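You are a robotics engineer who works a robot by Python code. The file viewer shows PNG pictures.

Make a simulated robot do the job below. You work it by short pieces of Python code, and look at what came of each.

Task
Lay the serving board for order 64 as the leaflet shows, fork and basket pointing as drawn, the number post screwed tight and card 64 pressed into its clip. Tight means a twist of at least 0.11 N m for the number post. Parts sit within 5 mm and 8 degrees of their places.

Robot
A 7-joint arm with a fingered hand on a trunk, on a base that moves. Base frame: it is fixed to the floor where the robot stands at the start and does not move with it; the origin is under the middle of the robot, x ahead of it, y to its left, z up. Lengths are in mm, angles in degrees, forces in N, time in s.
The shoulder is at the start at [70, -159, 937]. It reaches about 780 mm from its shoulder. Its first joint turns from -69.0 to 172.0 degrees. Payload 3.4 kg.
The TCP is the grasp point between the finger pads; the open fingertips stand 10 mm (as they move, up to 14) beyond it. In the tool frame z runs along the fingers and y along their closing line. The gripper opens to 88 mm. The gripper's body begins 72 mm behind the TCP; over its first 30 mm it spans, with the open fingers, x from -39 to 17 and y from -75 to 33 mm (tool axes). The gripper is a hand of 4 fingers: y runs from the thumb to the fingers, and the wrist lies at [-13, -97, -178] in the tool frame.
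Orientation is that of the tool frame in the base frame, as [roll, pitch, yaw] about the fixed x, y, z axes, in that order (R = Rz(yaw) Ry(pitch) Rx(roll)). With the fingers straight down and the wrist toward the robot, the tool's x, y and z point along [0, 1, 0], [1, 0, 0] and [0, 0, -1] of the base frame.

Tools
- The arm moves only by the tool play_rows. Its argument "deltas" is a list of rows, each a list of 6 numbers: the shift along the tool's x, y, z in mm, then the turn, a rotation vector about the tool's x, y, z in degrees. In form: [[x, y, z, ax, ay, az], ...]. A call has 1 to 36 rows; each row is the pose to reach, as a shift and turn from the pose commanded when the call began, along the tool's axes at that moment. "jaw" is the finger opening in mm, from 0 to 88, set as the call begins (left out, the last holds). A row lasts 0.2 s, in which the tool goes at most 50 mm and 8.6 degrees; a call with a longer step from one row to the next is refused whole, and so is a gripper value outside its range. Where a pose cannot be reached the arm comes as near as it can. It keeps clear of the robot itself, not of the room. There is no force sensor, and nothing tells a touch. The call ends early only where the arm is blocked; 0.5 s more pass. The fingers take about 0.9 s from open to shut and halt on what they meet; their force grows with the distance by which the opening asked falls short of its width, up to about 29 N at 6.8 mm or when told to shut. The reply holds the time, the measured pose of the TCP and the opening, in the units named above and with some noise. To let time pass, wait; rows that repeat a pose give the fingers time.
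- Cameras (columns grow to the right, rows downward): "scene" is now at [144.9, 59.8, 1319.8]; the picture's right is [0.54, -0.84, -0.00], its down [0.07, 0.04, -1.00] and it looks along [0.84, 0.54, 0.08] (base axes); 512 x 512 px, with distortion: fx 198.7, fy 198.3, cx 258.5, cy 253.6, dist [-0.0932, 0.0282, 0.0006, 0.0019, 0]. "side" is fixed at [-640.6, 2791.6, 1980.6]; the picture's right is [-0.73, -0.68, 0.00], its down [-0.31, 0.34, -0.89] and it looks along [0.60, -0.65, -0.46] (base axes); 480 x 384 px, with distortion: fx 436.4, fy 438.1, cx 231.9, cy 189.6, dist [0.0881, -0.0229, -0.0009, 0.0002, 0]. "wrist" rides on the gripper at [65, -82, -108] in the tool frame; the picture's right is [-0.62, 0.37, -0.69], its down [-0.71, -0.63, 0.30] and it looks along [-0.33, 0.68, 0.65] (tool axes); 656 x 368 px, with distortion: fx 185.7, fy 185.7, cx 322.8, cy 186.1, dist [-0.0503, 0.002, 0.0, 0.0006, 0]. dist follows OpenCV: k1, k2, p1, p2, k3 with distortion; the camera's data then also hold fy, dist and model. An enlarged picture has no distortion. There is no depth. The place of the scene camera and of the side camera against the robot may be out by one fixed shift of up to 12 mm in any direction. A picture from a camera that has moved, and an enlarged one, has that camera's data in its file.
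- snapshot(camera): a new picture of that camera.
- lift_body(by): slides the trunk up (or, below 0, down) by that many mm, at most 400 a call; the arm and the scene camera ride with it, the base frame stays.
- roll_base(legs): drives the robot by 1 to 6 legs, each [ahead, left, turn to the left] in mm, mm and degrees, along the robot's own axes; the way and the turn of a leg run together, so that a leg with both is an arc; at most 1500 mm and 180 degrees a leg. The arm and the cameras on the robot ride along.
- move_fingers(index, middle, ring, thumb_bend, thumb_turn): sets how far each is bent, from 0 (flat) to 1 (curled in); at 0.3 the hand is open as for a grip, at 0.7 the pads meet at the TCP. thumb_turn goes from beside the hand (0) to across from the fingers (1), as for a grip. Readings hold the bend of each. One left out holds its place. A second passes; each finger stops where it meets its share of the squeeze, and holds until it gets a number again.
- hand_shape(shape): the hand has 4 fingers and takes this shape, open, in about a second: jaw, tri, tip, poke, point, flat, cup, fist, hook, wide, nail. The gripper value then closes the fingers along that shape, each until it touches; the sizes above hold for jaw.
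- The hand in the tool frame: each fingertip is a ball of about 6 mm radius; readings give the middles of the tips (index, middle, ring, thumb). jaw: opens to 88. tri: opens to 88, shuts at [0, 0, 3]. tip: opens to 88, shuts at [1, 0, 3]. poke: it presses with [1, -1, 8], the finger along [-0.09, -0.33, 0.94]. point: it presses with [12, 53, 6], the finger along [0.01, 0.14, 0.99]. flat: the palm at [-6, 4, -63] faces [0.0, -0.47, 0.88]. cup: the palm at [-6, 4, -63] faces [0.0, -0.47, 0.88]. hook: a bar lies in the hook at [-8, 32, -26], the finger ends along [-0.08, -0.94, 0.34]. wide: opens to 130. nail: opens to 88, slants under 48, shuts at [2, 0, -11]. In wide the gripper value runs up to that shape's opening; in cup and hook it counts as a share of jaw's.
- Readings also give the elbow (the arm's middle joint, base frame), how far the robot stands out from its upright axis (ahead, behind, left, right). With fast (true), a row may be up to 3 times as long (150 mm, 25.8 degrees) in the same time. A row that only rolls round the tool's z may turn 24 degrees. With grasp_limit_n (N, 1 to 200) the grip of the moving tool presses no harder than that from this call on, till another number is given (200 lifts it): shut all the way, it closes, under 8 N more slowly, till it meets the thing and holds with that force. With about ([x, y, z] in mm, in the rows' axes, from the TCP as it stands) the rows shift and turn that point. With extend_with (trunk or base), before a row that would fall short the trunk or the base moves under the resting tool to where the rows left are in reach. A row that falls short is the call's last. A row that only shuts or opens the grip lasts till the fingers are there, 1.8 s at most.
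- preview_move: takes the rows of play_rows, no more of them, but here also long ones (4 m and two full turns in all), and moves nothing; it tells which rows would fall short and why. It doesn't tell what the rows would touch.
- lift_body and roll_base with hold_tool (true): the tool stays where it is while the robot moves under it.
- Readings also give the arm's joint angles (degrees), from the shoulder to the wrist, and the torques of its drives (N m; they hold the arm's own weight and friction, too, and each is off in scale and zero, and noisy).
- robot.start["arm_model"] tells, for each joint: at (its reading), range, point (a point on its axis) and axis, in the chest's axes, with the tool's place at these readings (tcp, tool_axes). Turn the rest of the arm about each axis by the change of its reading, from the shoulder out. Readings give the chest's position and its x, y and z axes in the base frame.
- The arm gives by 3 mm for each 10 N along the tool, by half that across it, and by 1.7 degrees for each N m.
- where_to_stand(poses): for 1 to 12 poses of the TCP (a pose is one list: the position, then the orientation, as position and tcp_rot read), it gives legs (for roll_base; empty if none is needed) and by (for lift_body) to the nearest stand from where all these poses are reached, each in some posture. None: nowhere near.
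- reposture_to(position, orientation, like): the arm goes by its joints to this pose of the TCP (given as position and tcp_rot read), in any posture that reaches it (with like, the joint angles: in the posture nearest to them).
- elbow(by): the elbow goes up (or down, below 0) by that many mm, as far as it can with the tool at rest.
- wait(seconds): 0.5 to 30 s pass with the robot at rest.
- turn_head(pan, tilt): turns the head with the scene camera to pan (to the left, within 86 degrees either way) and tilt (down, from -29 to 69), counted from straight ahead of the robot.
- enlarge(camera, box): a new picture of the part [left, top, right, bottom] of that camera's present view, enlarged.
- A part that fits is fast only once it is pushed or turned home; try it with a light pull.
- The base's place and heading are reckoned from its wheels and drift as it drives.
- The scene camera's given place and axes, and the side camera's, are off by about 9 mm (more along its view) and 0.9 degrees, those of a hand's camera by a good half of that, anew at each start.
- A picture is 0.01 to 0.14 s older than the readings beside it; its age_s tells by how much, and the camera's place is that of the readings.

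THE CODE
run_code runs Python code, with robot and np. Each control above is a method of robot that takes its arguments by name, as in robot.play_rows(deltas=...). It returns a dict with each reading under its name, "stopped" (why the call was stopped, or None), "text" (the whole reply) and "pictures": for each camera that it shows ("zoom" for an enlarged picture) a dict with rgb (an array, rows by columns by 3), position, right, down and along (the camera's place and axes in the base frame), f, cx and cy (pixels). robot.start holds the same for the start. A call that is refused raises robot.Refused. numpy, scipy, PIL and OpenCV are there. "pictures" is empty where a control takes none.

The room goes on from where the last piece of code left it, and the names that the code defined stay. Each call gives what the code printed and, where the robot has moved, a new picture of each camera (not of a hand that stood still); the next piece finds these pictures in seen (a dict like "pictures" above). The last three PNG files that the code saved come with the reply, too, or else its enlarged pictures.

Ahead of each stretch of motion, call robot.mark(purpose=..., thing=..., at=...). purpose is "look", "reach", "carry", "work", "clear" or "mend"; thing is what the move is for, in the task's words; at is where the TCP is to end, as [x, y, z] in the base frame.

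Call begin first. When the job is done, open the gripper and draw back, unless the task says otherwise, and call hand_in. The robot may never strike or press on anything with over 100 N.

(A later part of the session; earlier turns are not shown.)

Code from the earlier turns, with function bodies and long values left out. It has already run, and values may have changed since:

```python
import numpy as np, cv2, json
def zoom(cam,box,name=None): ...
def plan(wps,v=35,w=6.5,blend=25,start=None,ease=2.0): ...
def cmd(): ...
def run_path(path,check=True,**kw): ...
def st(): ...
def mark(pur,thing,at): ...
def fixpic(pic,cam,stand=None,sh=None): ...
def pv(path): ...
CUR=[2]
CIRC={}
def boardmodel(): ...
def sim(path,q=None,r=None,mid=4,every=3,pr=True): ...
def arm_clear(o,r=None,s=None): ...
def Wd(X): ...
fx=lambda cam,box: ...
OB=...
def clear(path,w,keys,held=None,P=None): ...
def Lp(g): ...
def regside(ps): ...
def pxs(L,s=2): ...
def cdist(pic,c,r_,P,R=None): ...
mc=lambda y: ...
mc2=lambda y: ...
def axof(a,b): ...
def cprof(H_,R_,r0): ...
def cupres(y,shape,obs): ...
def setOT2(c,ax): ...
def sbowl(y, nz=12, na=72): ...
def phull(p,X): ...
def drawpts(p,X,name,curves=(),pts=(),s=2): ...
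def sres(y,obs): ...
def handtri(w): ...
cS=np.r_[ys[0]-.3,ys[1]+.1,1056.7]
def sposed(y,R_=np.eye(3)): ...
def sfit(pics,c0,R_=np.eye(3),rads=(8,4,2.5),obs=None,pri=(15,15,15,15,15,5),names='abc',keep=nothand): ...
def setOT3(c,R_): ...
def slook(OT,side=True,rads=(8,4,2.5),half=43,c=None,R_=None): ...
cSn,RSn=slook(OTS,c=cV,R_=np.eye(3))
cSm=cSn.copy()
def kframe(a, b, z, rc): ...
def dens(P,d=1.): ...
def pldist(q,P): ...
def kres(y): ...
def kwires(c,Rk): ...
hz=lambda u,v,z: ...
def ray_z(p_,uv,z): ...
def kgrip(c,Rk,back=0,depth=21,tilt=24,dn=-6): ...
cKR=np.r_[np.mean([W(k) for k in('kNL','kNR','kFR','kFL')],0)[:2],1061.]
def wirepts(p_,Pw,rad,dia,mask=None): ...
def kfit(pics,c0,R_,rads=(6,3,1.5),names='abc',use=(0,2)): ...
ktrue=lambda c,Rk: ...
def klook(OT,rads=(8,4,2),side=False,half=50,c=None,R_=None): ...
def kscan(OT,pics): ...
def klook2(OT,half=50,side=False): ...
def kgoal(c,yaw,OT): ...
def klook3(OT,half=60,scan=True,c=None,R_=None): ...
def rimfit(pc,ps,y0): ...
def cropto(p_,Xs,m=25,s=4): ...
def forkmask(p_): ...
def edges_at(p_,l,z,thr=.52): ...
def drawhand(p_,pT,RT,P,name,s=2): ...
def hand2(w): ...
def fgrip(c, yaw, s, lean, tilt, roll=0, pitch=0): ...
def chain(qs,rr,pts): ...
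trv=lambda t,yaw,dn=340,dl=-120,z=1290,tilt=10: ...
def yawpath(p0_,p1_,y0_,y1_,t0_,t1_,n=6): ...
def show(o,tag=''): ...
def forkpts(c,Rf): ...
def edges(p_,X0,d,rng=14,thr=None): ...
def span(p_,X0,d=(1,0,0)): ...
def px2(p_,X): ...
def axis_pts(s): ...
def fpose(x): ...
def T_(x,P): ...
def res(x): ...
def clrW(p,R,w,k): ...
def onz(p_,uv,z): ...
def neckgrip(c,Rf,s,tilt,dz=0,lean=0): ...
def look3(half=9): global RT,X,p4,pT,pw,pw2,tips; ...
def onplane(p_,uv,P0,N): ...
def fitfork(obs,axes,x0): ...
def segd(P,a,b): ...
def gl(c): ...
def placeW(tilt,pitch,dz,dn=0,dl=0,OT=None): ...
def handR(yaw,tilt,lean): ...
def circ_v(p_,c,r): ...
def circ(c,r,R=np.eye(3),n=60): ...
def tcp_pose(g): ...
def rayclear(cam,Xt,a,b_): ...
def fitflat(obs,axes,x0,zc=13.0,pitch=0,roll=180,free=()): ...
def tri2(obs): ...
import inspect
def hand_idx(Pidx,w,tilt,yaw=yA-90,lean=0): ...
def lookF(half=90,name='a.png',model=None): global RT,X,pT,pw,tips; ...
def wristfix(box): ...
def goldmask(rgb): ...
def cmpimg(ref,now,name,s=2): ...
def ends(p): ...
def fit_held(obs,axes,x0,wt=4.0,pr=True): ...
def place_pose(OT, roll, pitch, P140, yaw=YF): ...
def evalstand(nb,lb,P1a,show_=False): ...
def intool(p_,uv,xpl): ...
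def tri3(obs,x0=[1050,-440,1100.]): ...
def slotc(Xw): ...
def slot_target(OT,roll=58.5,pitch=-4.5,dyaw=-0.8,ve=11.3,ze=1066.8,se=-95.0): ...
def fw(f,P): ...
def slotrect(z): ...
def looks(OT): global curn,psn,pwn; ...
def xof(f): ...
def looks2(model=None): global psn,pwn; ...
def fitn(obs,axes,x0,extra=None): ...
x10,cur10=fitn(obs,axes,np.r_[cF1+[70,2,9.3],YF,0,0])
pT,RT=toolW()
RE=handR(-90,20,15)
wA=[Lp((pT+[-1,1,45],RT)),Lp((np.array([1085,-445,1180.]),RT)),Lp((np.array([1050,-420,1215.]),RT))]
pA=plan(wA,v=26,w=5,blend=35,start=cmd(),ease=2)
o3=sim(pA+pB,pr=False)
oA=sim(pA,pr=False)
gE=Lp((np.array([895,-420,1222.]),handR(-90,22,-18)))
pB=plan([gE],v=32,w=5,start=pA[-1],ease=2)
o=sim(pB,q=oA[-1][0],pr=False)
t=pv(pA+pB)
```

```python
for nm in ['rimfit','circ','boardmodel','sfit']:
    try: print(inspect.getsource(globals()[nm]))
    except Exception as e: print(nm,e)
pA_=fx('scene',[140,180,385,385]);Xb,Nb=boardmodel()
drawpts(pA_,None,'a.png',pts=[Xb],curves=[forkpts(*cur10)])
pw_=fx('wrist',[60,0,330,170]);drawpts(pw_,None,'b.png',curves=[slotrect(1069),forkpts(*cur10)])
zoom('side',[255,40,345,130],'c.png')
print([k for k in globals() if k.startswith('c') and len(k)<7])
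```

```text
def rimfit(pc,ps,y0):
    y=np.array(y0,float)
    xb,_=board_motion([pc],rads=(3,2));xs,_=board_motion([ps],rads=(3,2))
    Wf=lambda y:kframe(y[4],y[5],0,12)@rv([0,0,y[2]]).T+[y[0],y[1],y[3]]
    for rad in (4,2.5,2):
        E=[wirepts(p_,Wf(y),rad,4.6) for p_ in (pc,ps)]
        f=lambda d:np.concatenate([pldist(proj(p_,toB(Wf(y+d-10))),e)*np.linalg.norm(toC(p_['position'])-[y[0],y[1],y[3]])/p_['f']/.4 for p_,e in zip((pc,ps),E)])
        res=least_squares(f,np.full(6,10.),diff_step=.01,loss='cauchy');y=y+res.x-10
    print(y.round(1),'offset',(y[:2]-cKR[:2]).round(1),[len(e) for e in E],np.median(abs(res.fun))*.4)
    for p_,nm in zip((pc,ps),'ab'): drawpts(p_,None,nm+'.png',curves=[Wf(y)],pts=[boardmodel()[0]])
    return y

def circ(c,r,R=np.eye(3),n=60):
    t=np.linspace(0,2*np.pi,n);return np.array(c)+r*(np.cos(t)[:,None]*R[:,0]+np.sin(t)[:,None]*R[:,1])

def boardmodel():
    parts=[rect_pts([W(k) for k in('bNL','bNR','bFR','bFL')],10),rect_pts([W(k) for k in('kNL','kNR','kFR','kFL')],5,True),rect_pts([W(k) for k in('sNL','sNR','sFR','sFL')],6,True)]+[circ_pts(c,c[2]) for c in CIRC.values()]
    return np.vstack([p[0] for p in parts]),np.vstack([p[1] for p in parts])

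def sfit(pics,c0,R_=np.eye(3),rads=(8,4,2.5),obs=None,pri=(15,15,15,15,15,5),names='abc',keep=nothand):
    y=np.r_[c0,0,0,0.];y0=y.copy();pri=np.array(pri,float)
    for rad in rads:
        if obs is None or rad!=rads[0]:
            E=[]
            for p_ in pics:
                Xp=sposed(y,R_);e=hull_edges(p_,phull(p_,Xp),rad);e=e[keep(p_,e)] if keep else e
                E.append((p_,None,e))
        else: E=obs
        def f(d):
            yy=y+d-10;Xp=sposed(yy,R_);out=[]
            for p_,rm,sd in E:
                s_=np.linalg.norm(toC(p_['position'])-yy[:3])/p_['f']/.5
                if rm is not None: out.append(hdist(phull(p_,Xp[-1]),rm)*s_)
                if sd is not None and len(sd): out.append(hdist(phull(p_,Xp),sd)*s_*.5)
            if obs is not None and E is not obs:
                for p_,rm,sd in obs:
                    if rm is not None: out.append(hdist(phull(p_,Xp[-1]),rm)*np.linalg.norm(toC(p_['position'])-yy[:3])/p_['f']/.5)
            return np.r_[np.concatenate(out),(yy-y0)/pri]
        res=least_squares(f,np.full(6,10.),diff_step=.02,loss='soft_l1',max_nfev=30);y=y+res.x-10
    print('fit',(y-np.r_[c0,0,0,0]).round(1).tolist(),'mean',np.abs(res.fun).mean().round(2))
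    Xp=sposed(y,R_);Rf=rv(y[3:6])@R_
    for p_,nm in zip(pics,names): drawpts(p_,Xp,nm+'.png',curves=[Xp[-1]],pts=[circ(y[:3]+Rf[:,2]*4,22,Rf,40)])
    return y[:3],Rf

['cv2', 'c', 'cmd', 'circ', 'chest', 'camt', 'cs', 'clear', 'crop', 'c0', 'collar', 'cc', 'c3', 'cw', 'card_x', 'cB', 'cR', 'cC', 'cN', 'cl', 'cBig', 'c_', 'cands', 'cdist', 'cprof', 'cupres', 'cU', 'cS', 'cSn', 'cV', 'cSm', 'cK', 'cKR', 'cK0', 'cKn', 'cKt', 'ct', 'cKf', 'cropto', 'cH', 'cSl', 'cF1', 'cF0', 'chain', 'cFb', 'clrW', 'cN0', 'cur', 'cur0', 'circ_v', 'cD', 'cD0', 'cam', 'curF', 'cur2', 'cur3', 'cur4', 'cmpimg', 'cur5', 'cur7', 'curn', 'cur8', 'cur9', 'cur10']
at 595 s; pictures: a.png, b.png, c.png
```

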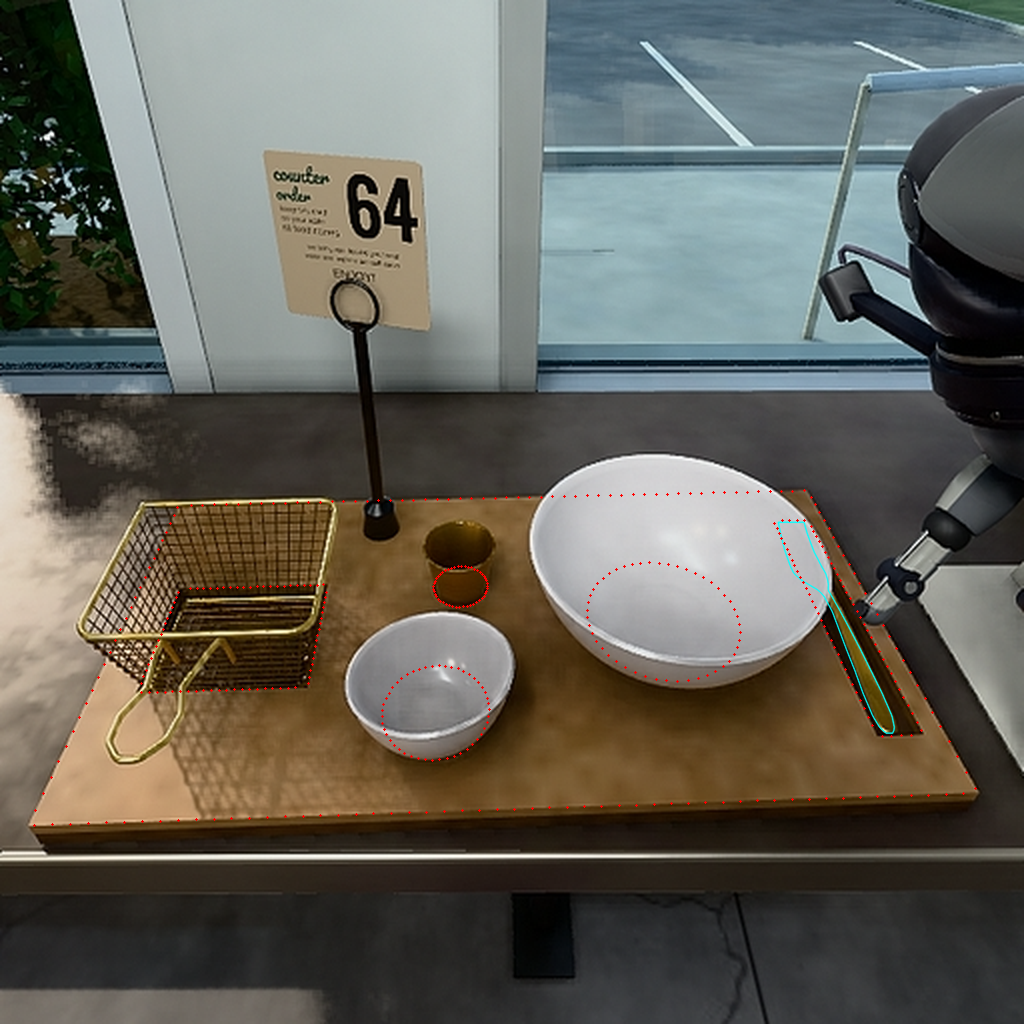

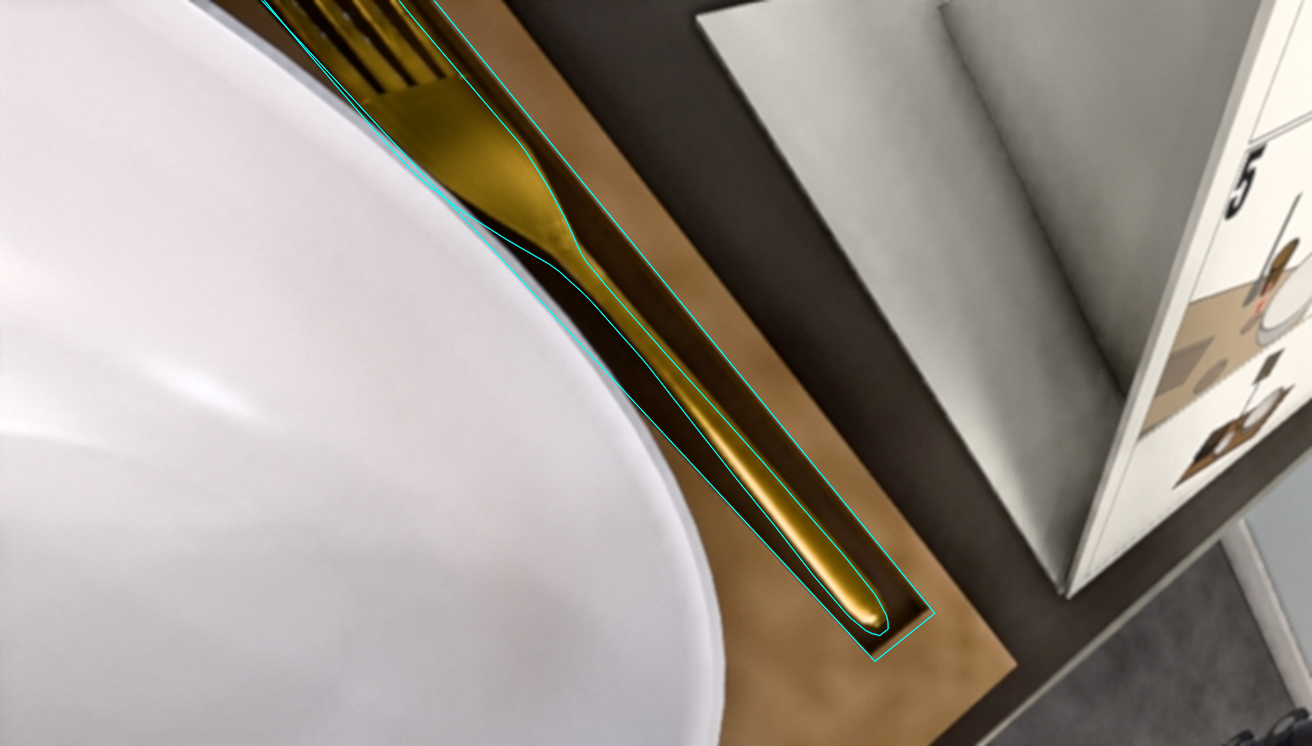

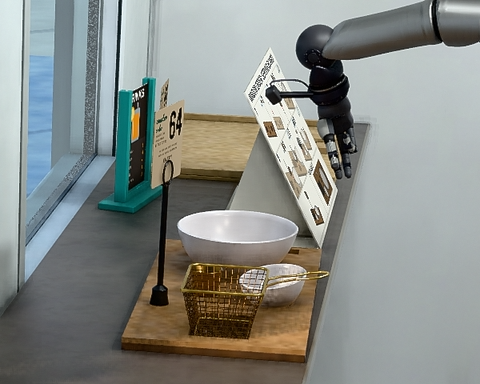

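```python
print({k:np.round(v,1).tolist() for k,v in CIRC.items()},cKR)
rims={}
for k in ('big','small','cup'):
    P=OB[k];top=P[P[:,2]>P[:,2].max()-2.5];A=np.c_[2*top[:,:2],np.ones(len(top))];s_=np.linalg.lstsq(A,(top[:,:2]**2).sum(1),rcond=None)[0]
    r_=np.linalg.norm(top[:,:2]-s_[:2],axis=1).max();rims[k]=(np.r_[s_[:2],top[:,2].mean()],r_);print(k,rims[k])
cs_=[]
for k,(c_,r_) in rims.items():
    key=min(CIRC,key=lambda q:np.linalg.norm(np.array(CIRC[q][:2])-c_[:2]));print(k,key,'offset',(c_[:2]-np.array(CIRC[key][:2])).round(1))
    cs_.append(circ(np.r_[CIRC[key][:2],c_[2]],r_))
pB_=fx('scene',[212,255,348,391]);drawpts(pB_,None,'a.png',curves=cs_)
pK_=fx('scene',[148,270,228,350]);drawpts(pK_,None,'b.png',pts=[Xb,OB['bask'][::2]])
zoom('scene',[190,188,262,300],'c.png')
```

```text
{'cup': [1076.1, -178.7, 20.4], 'small': [970.3, -166.4, 34.0], 'big': [1044.9, -325.3, 54.1]} [1031.7  -24.1 1061. ]
big (array([1045.5, -325.3, 1141.3]), np.float64(98.81386500985138))
small (array([ 969. , -165.2, 1111.2]), np.float64(50.00038708698052))
cup (array([1076.1, -178.7, 1112. ]), np.float64(26.000000000159908))
big big offset [0.6 0. ]
small small offset [-1.4  1.2]
cup cup offset [-0. -0.]
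at 599 s; pictures: a.png, b.png, c.png
```

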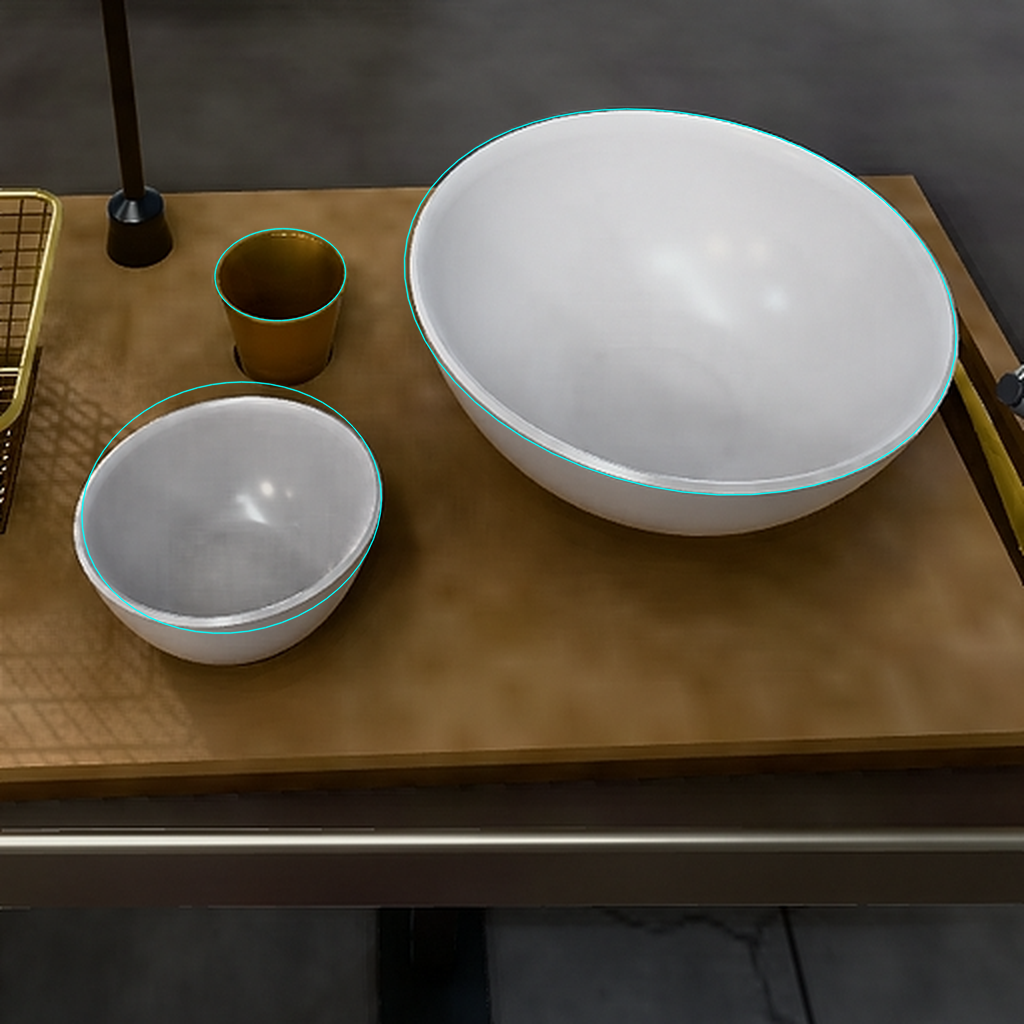

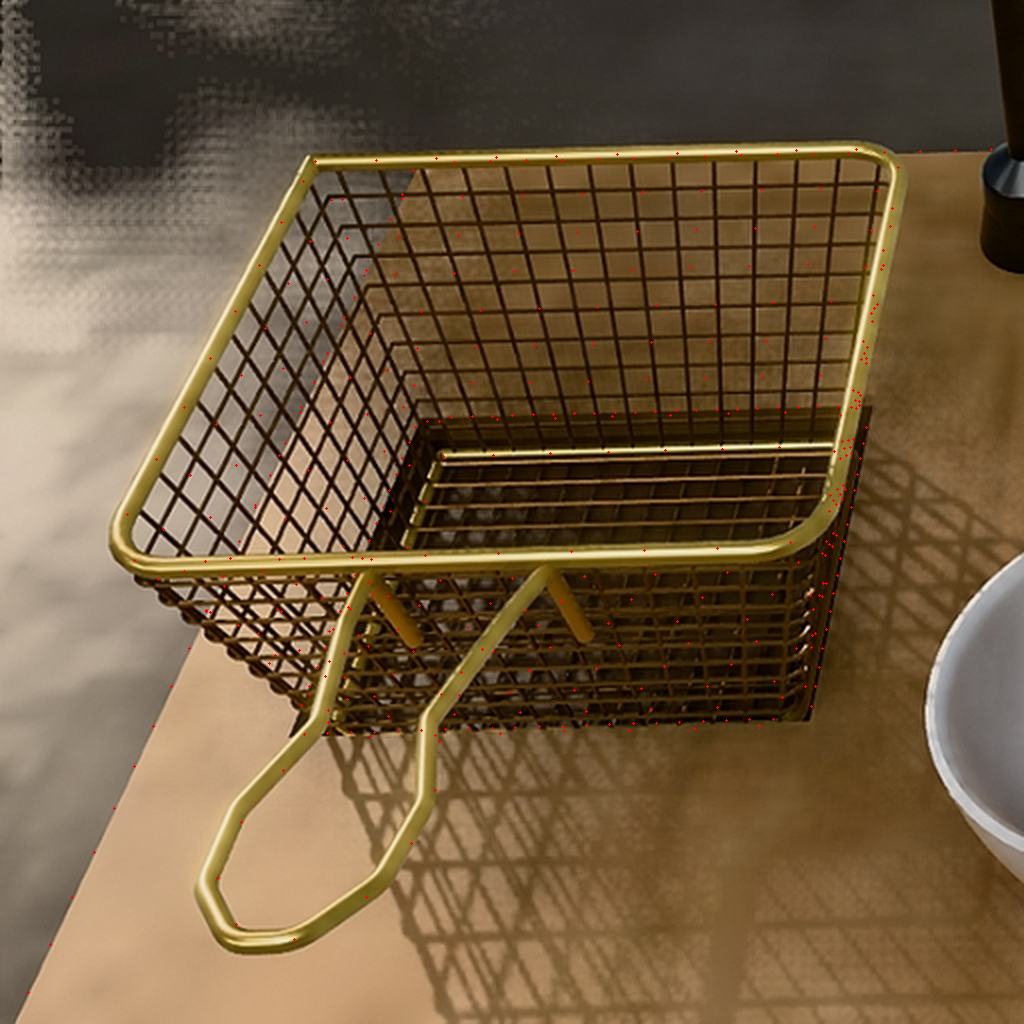

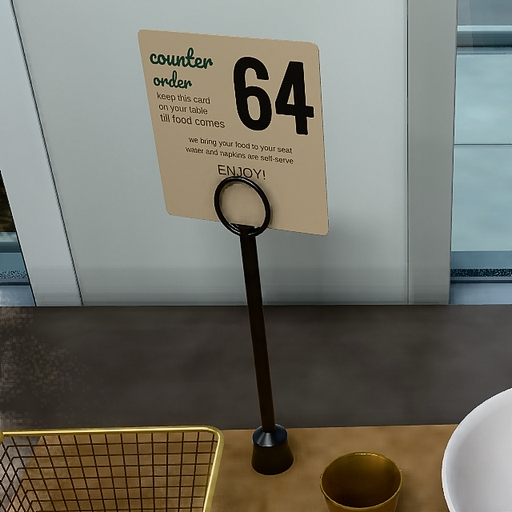

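```python
pS_=fx('scene',[212,295,272,355]);pSs=fixpic(zoom('side',[290,96,326,125]),'side',CUR[0])
print(cSm,cS,cSn)
Xp=sposed(np.r_[CIRC['small'][:2],1061,0,0,0],np.eye(3));print(Xp.shape,Xp[-1].min(0),Xp[-1].max(0))
cs2,Rs2=sfit([pS_],np.r_[CIRC['small'][:2],1061.],rads=(8,4,2.5),keep=None,pri=(15,15,1,15,15,5))
print(cs2,np.degrees(np.arccos(Rs2[2,2])))
drawpts(pS_,None,'b.png',pts=[OB['small']])
```

```text
[ 969.6 -166.6 1061. ] [ 1265.  -1155.8  1056.7] [ 969.6 -166.6 1061. ]
(12, 72, 3) [ 918.3 -217.3 1103.7] [1020.6 -114.9 1120.1]
fit [-1.9, 0.7, 0.1, -0.3, 0.7, 3.1] mean 0.13
[ 968.4 -165.7 1061.1] 0.7674129397486698
at 601 s; pictures: a.png, b.png
```

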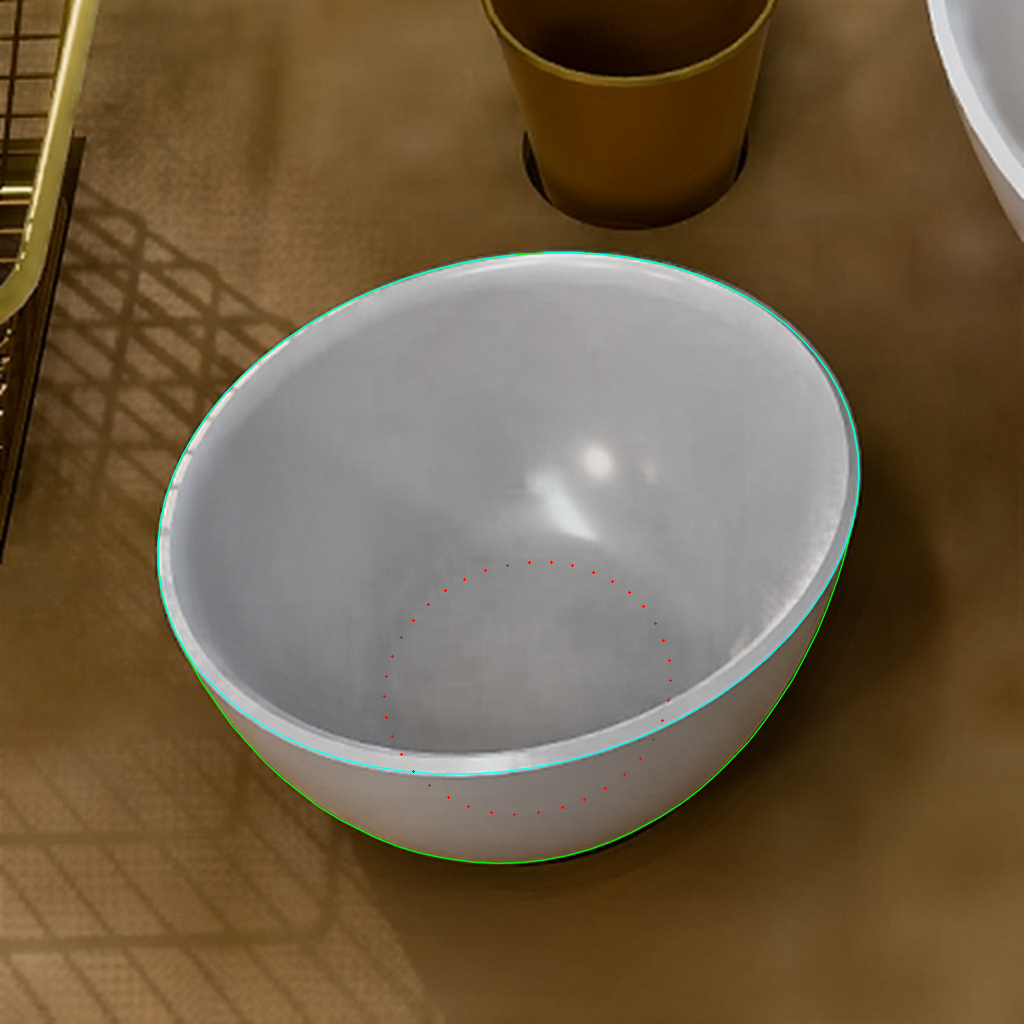

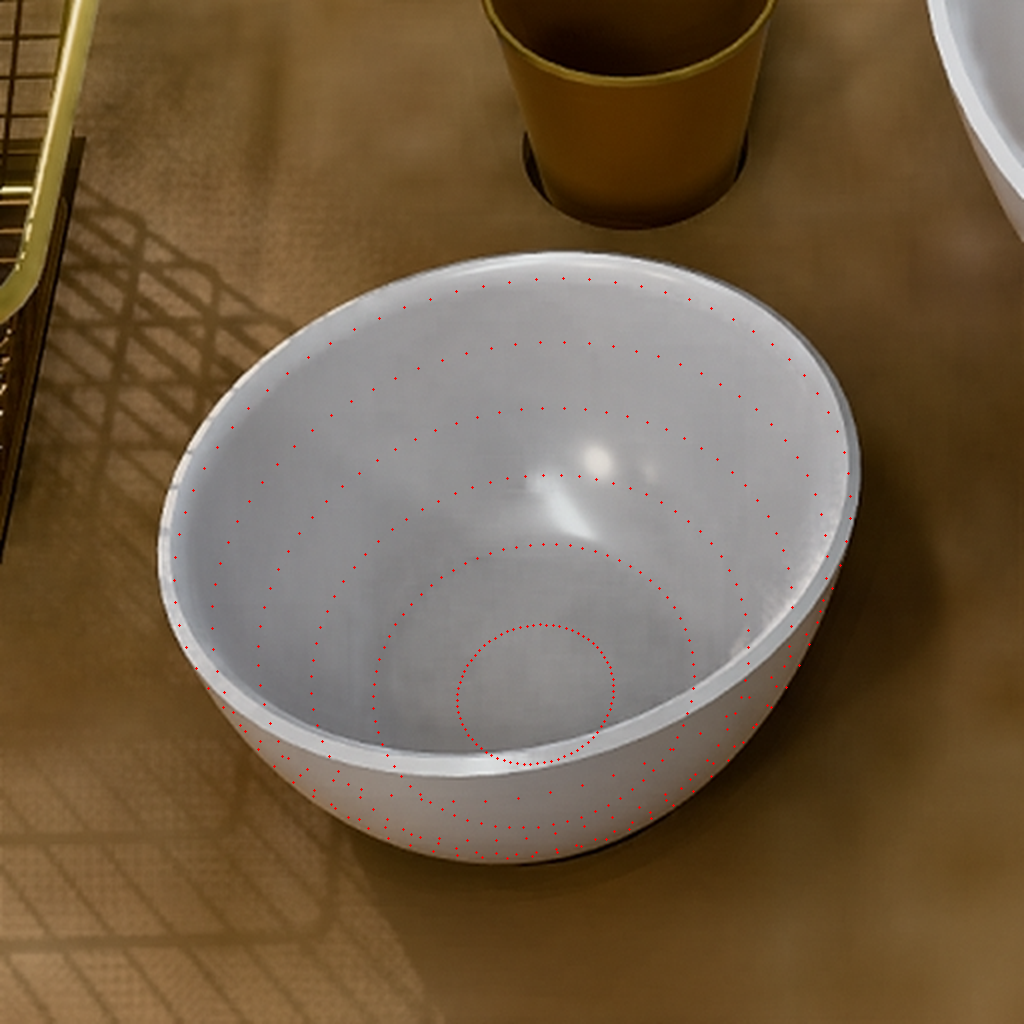

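```python
zoom('side',[225,225,295,281],'a.png')
zoom('scene',[408,282,478,352],'b.png')
```

```text
at 604 s; pictures: a.png, b.png
```

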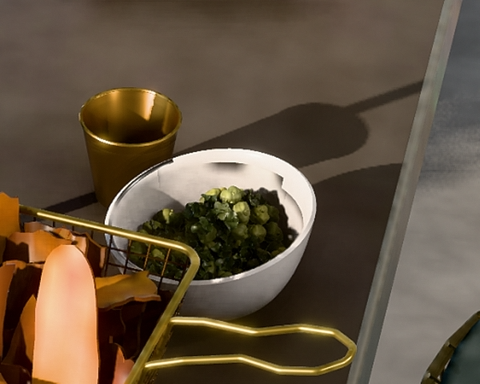

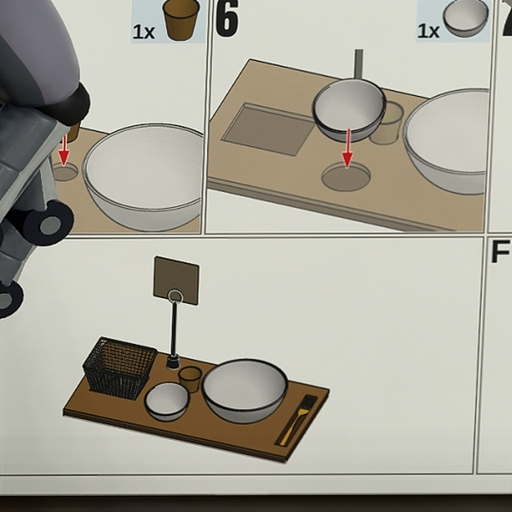

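Request:
hand_in()

```text
Handed in.
```

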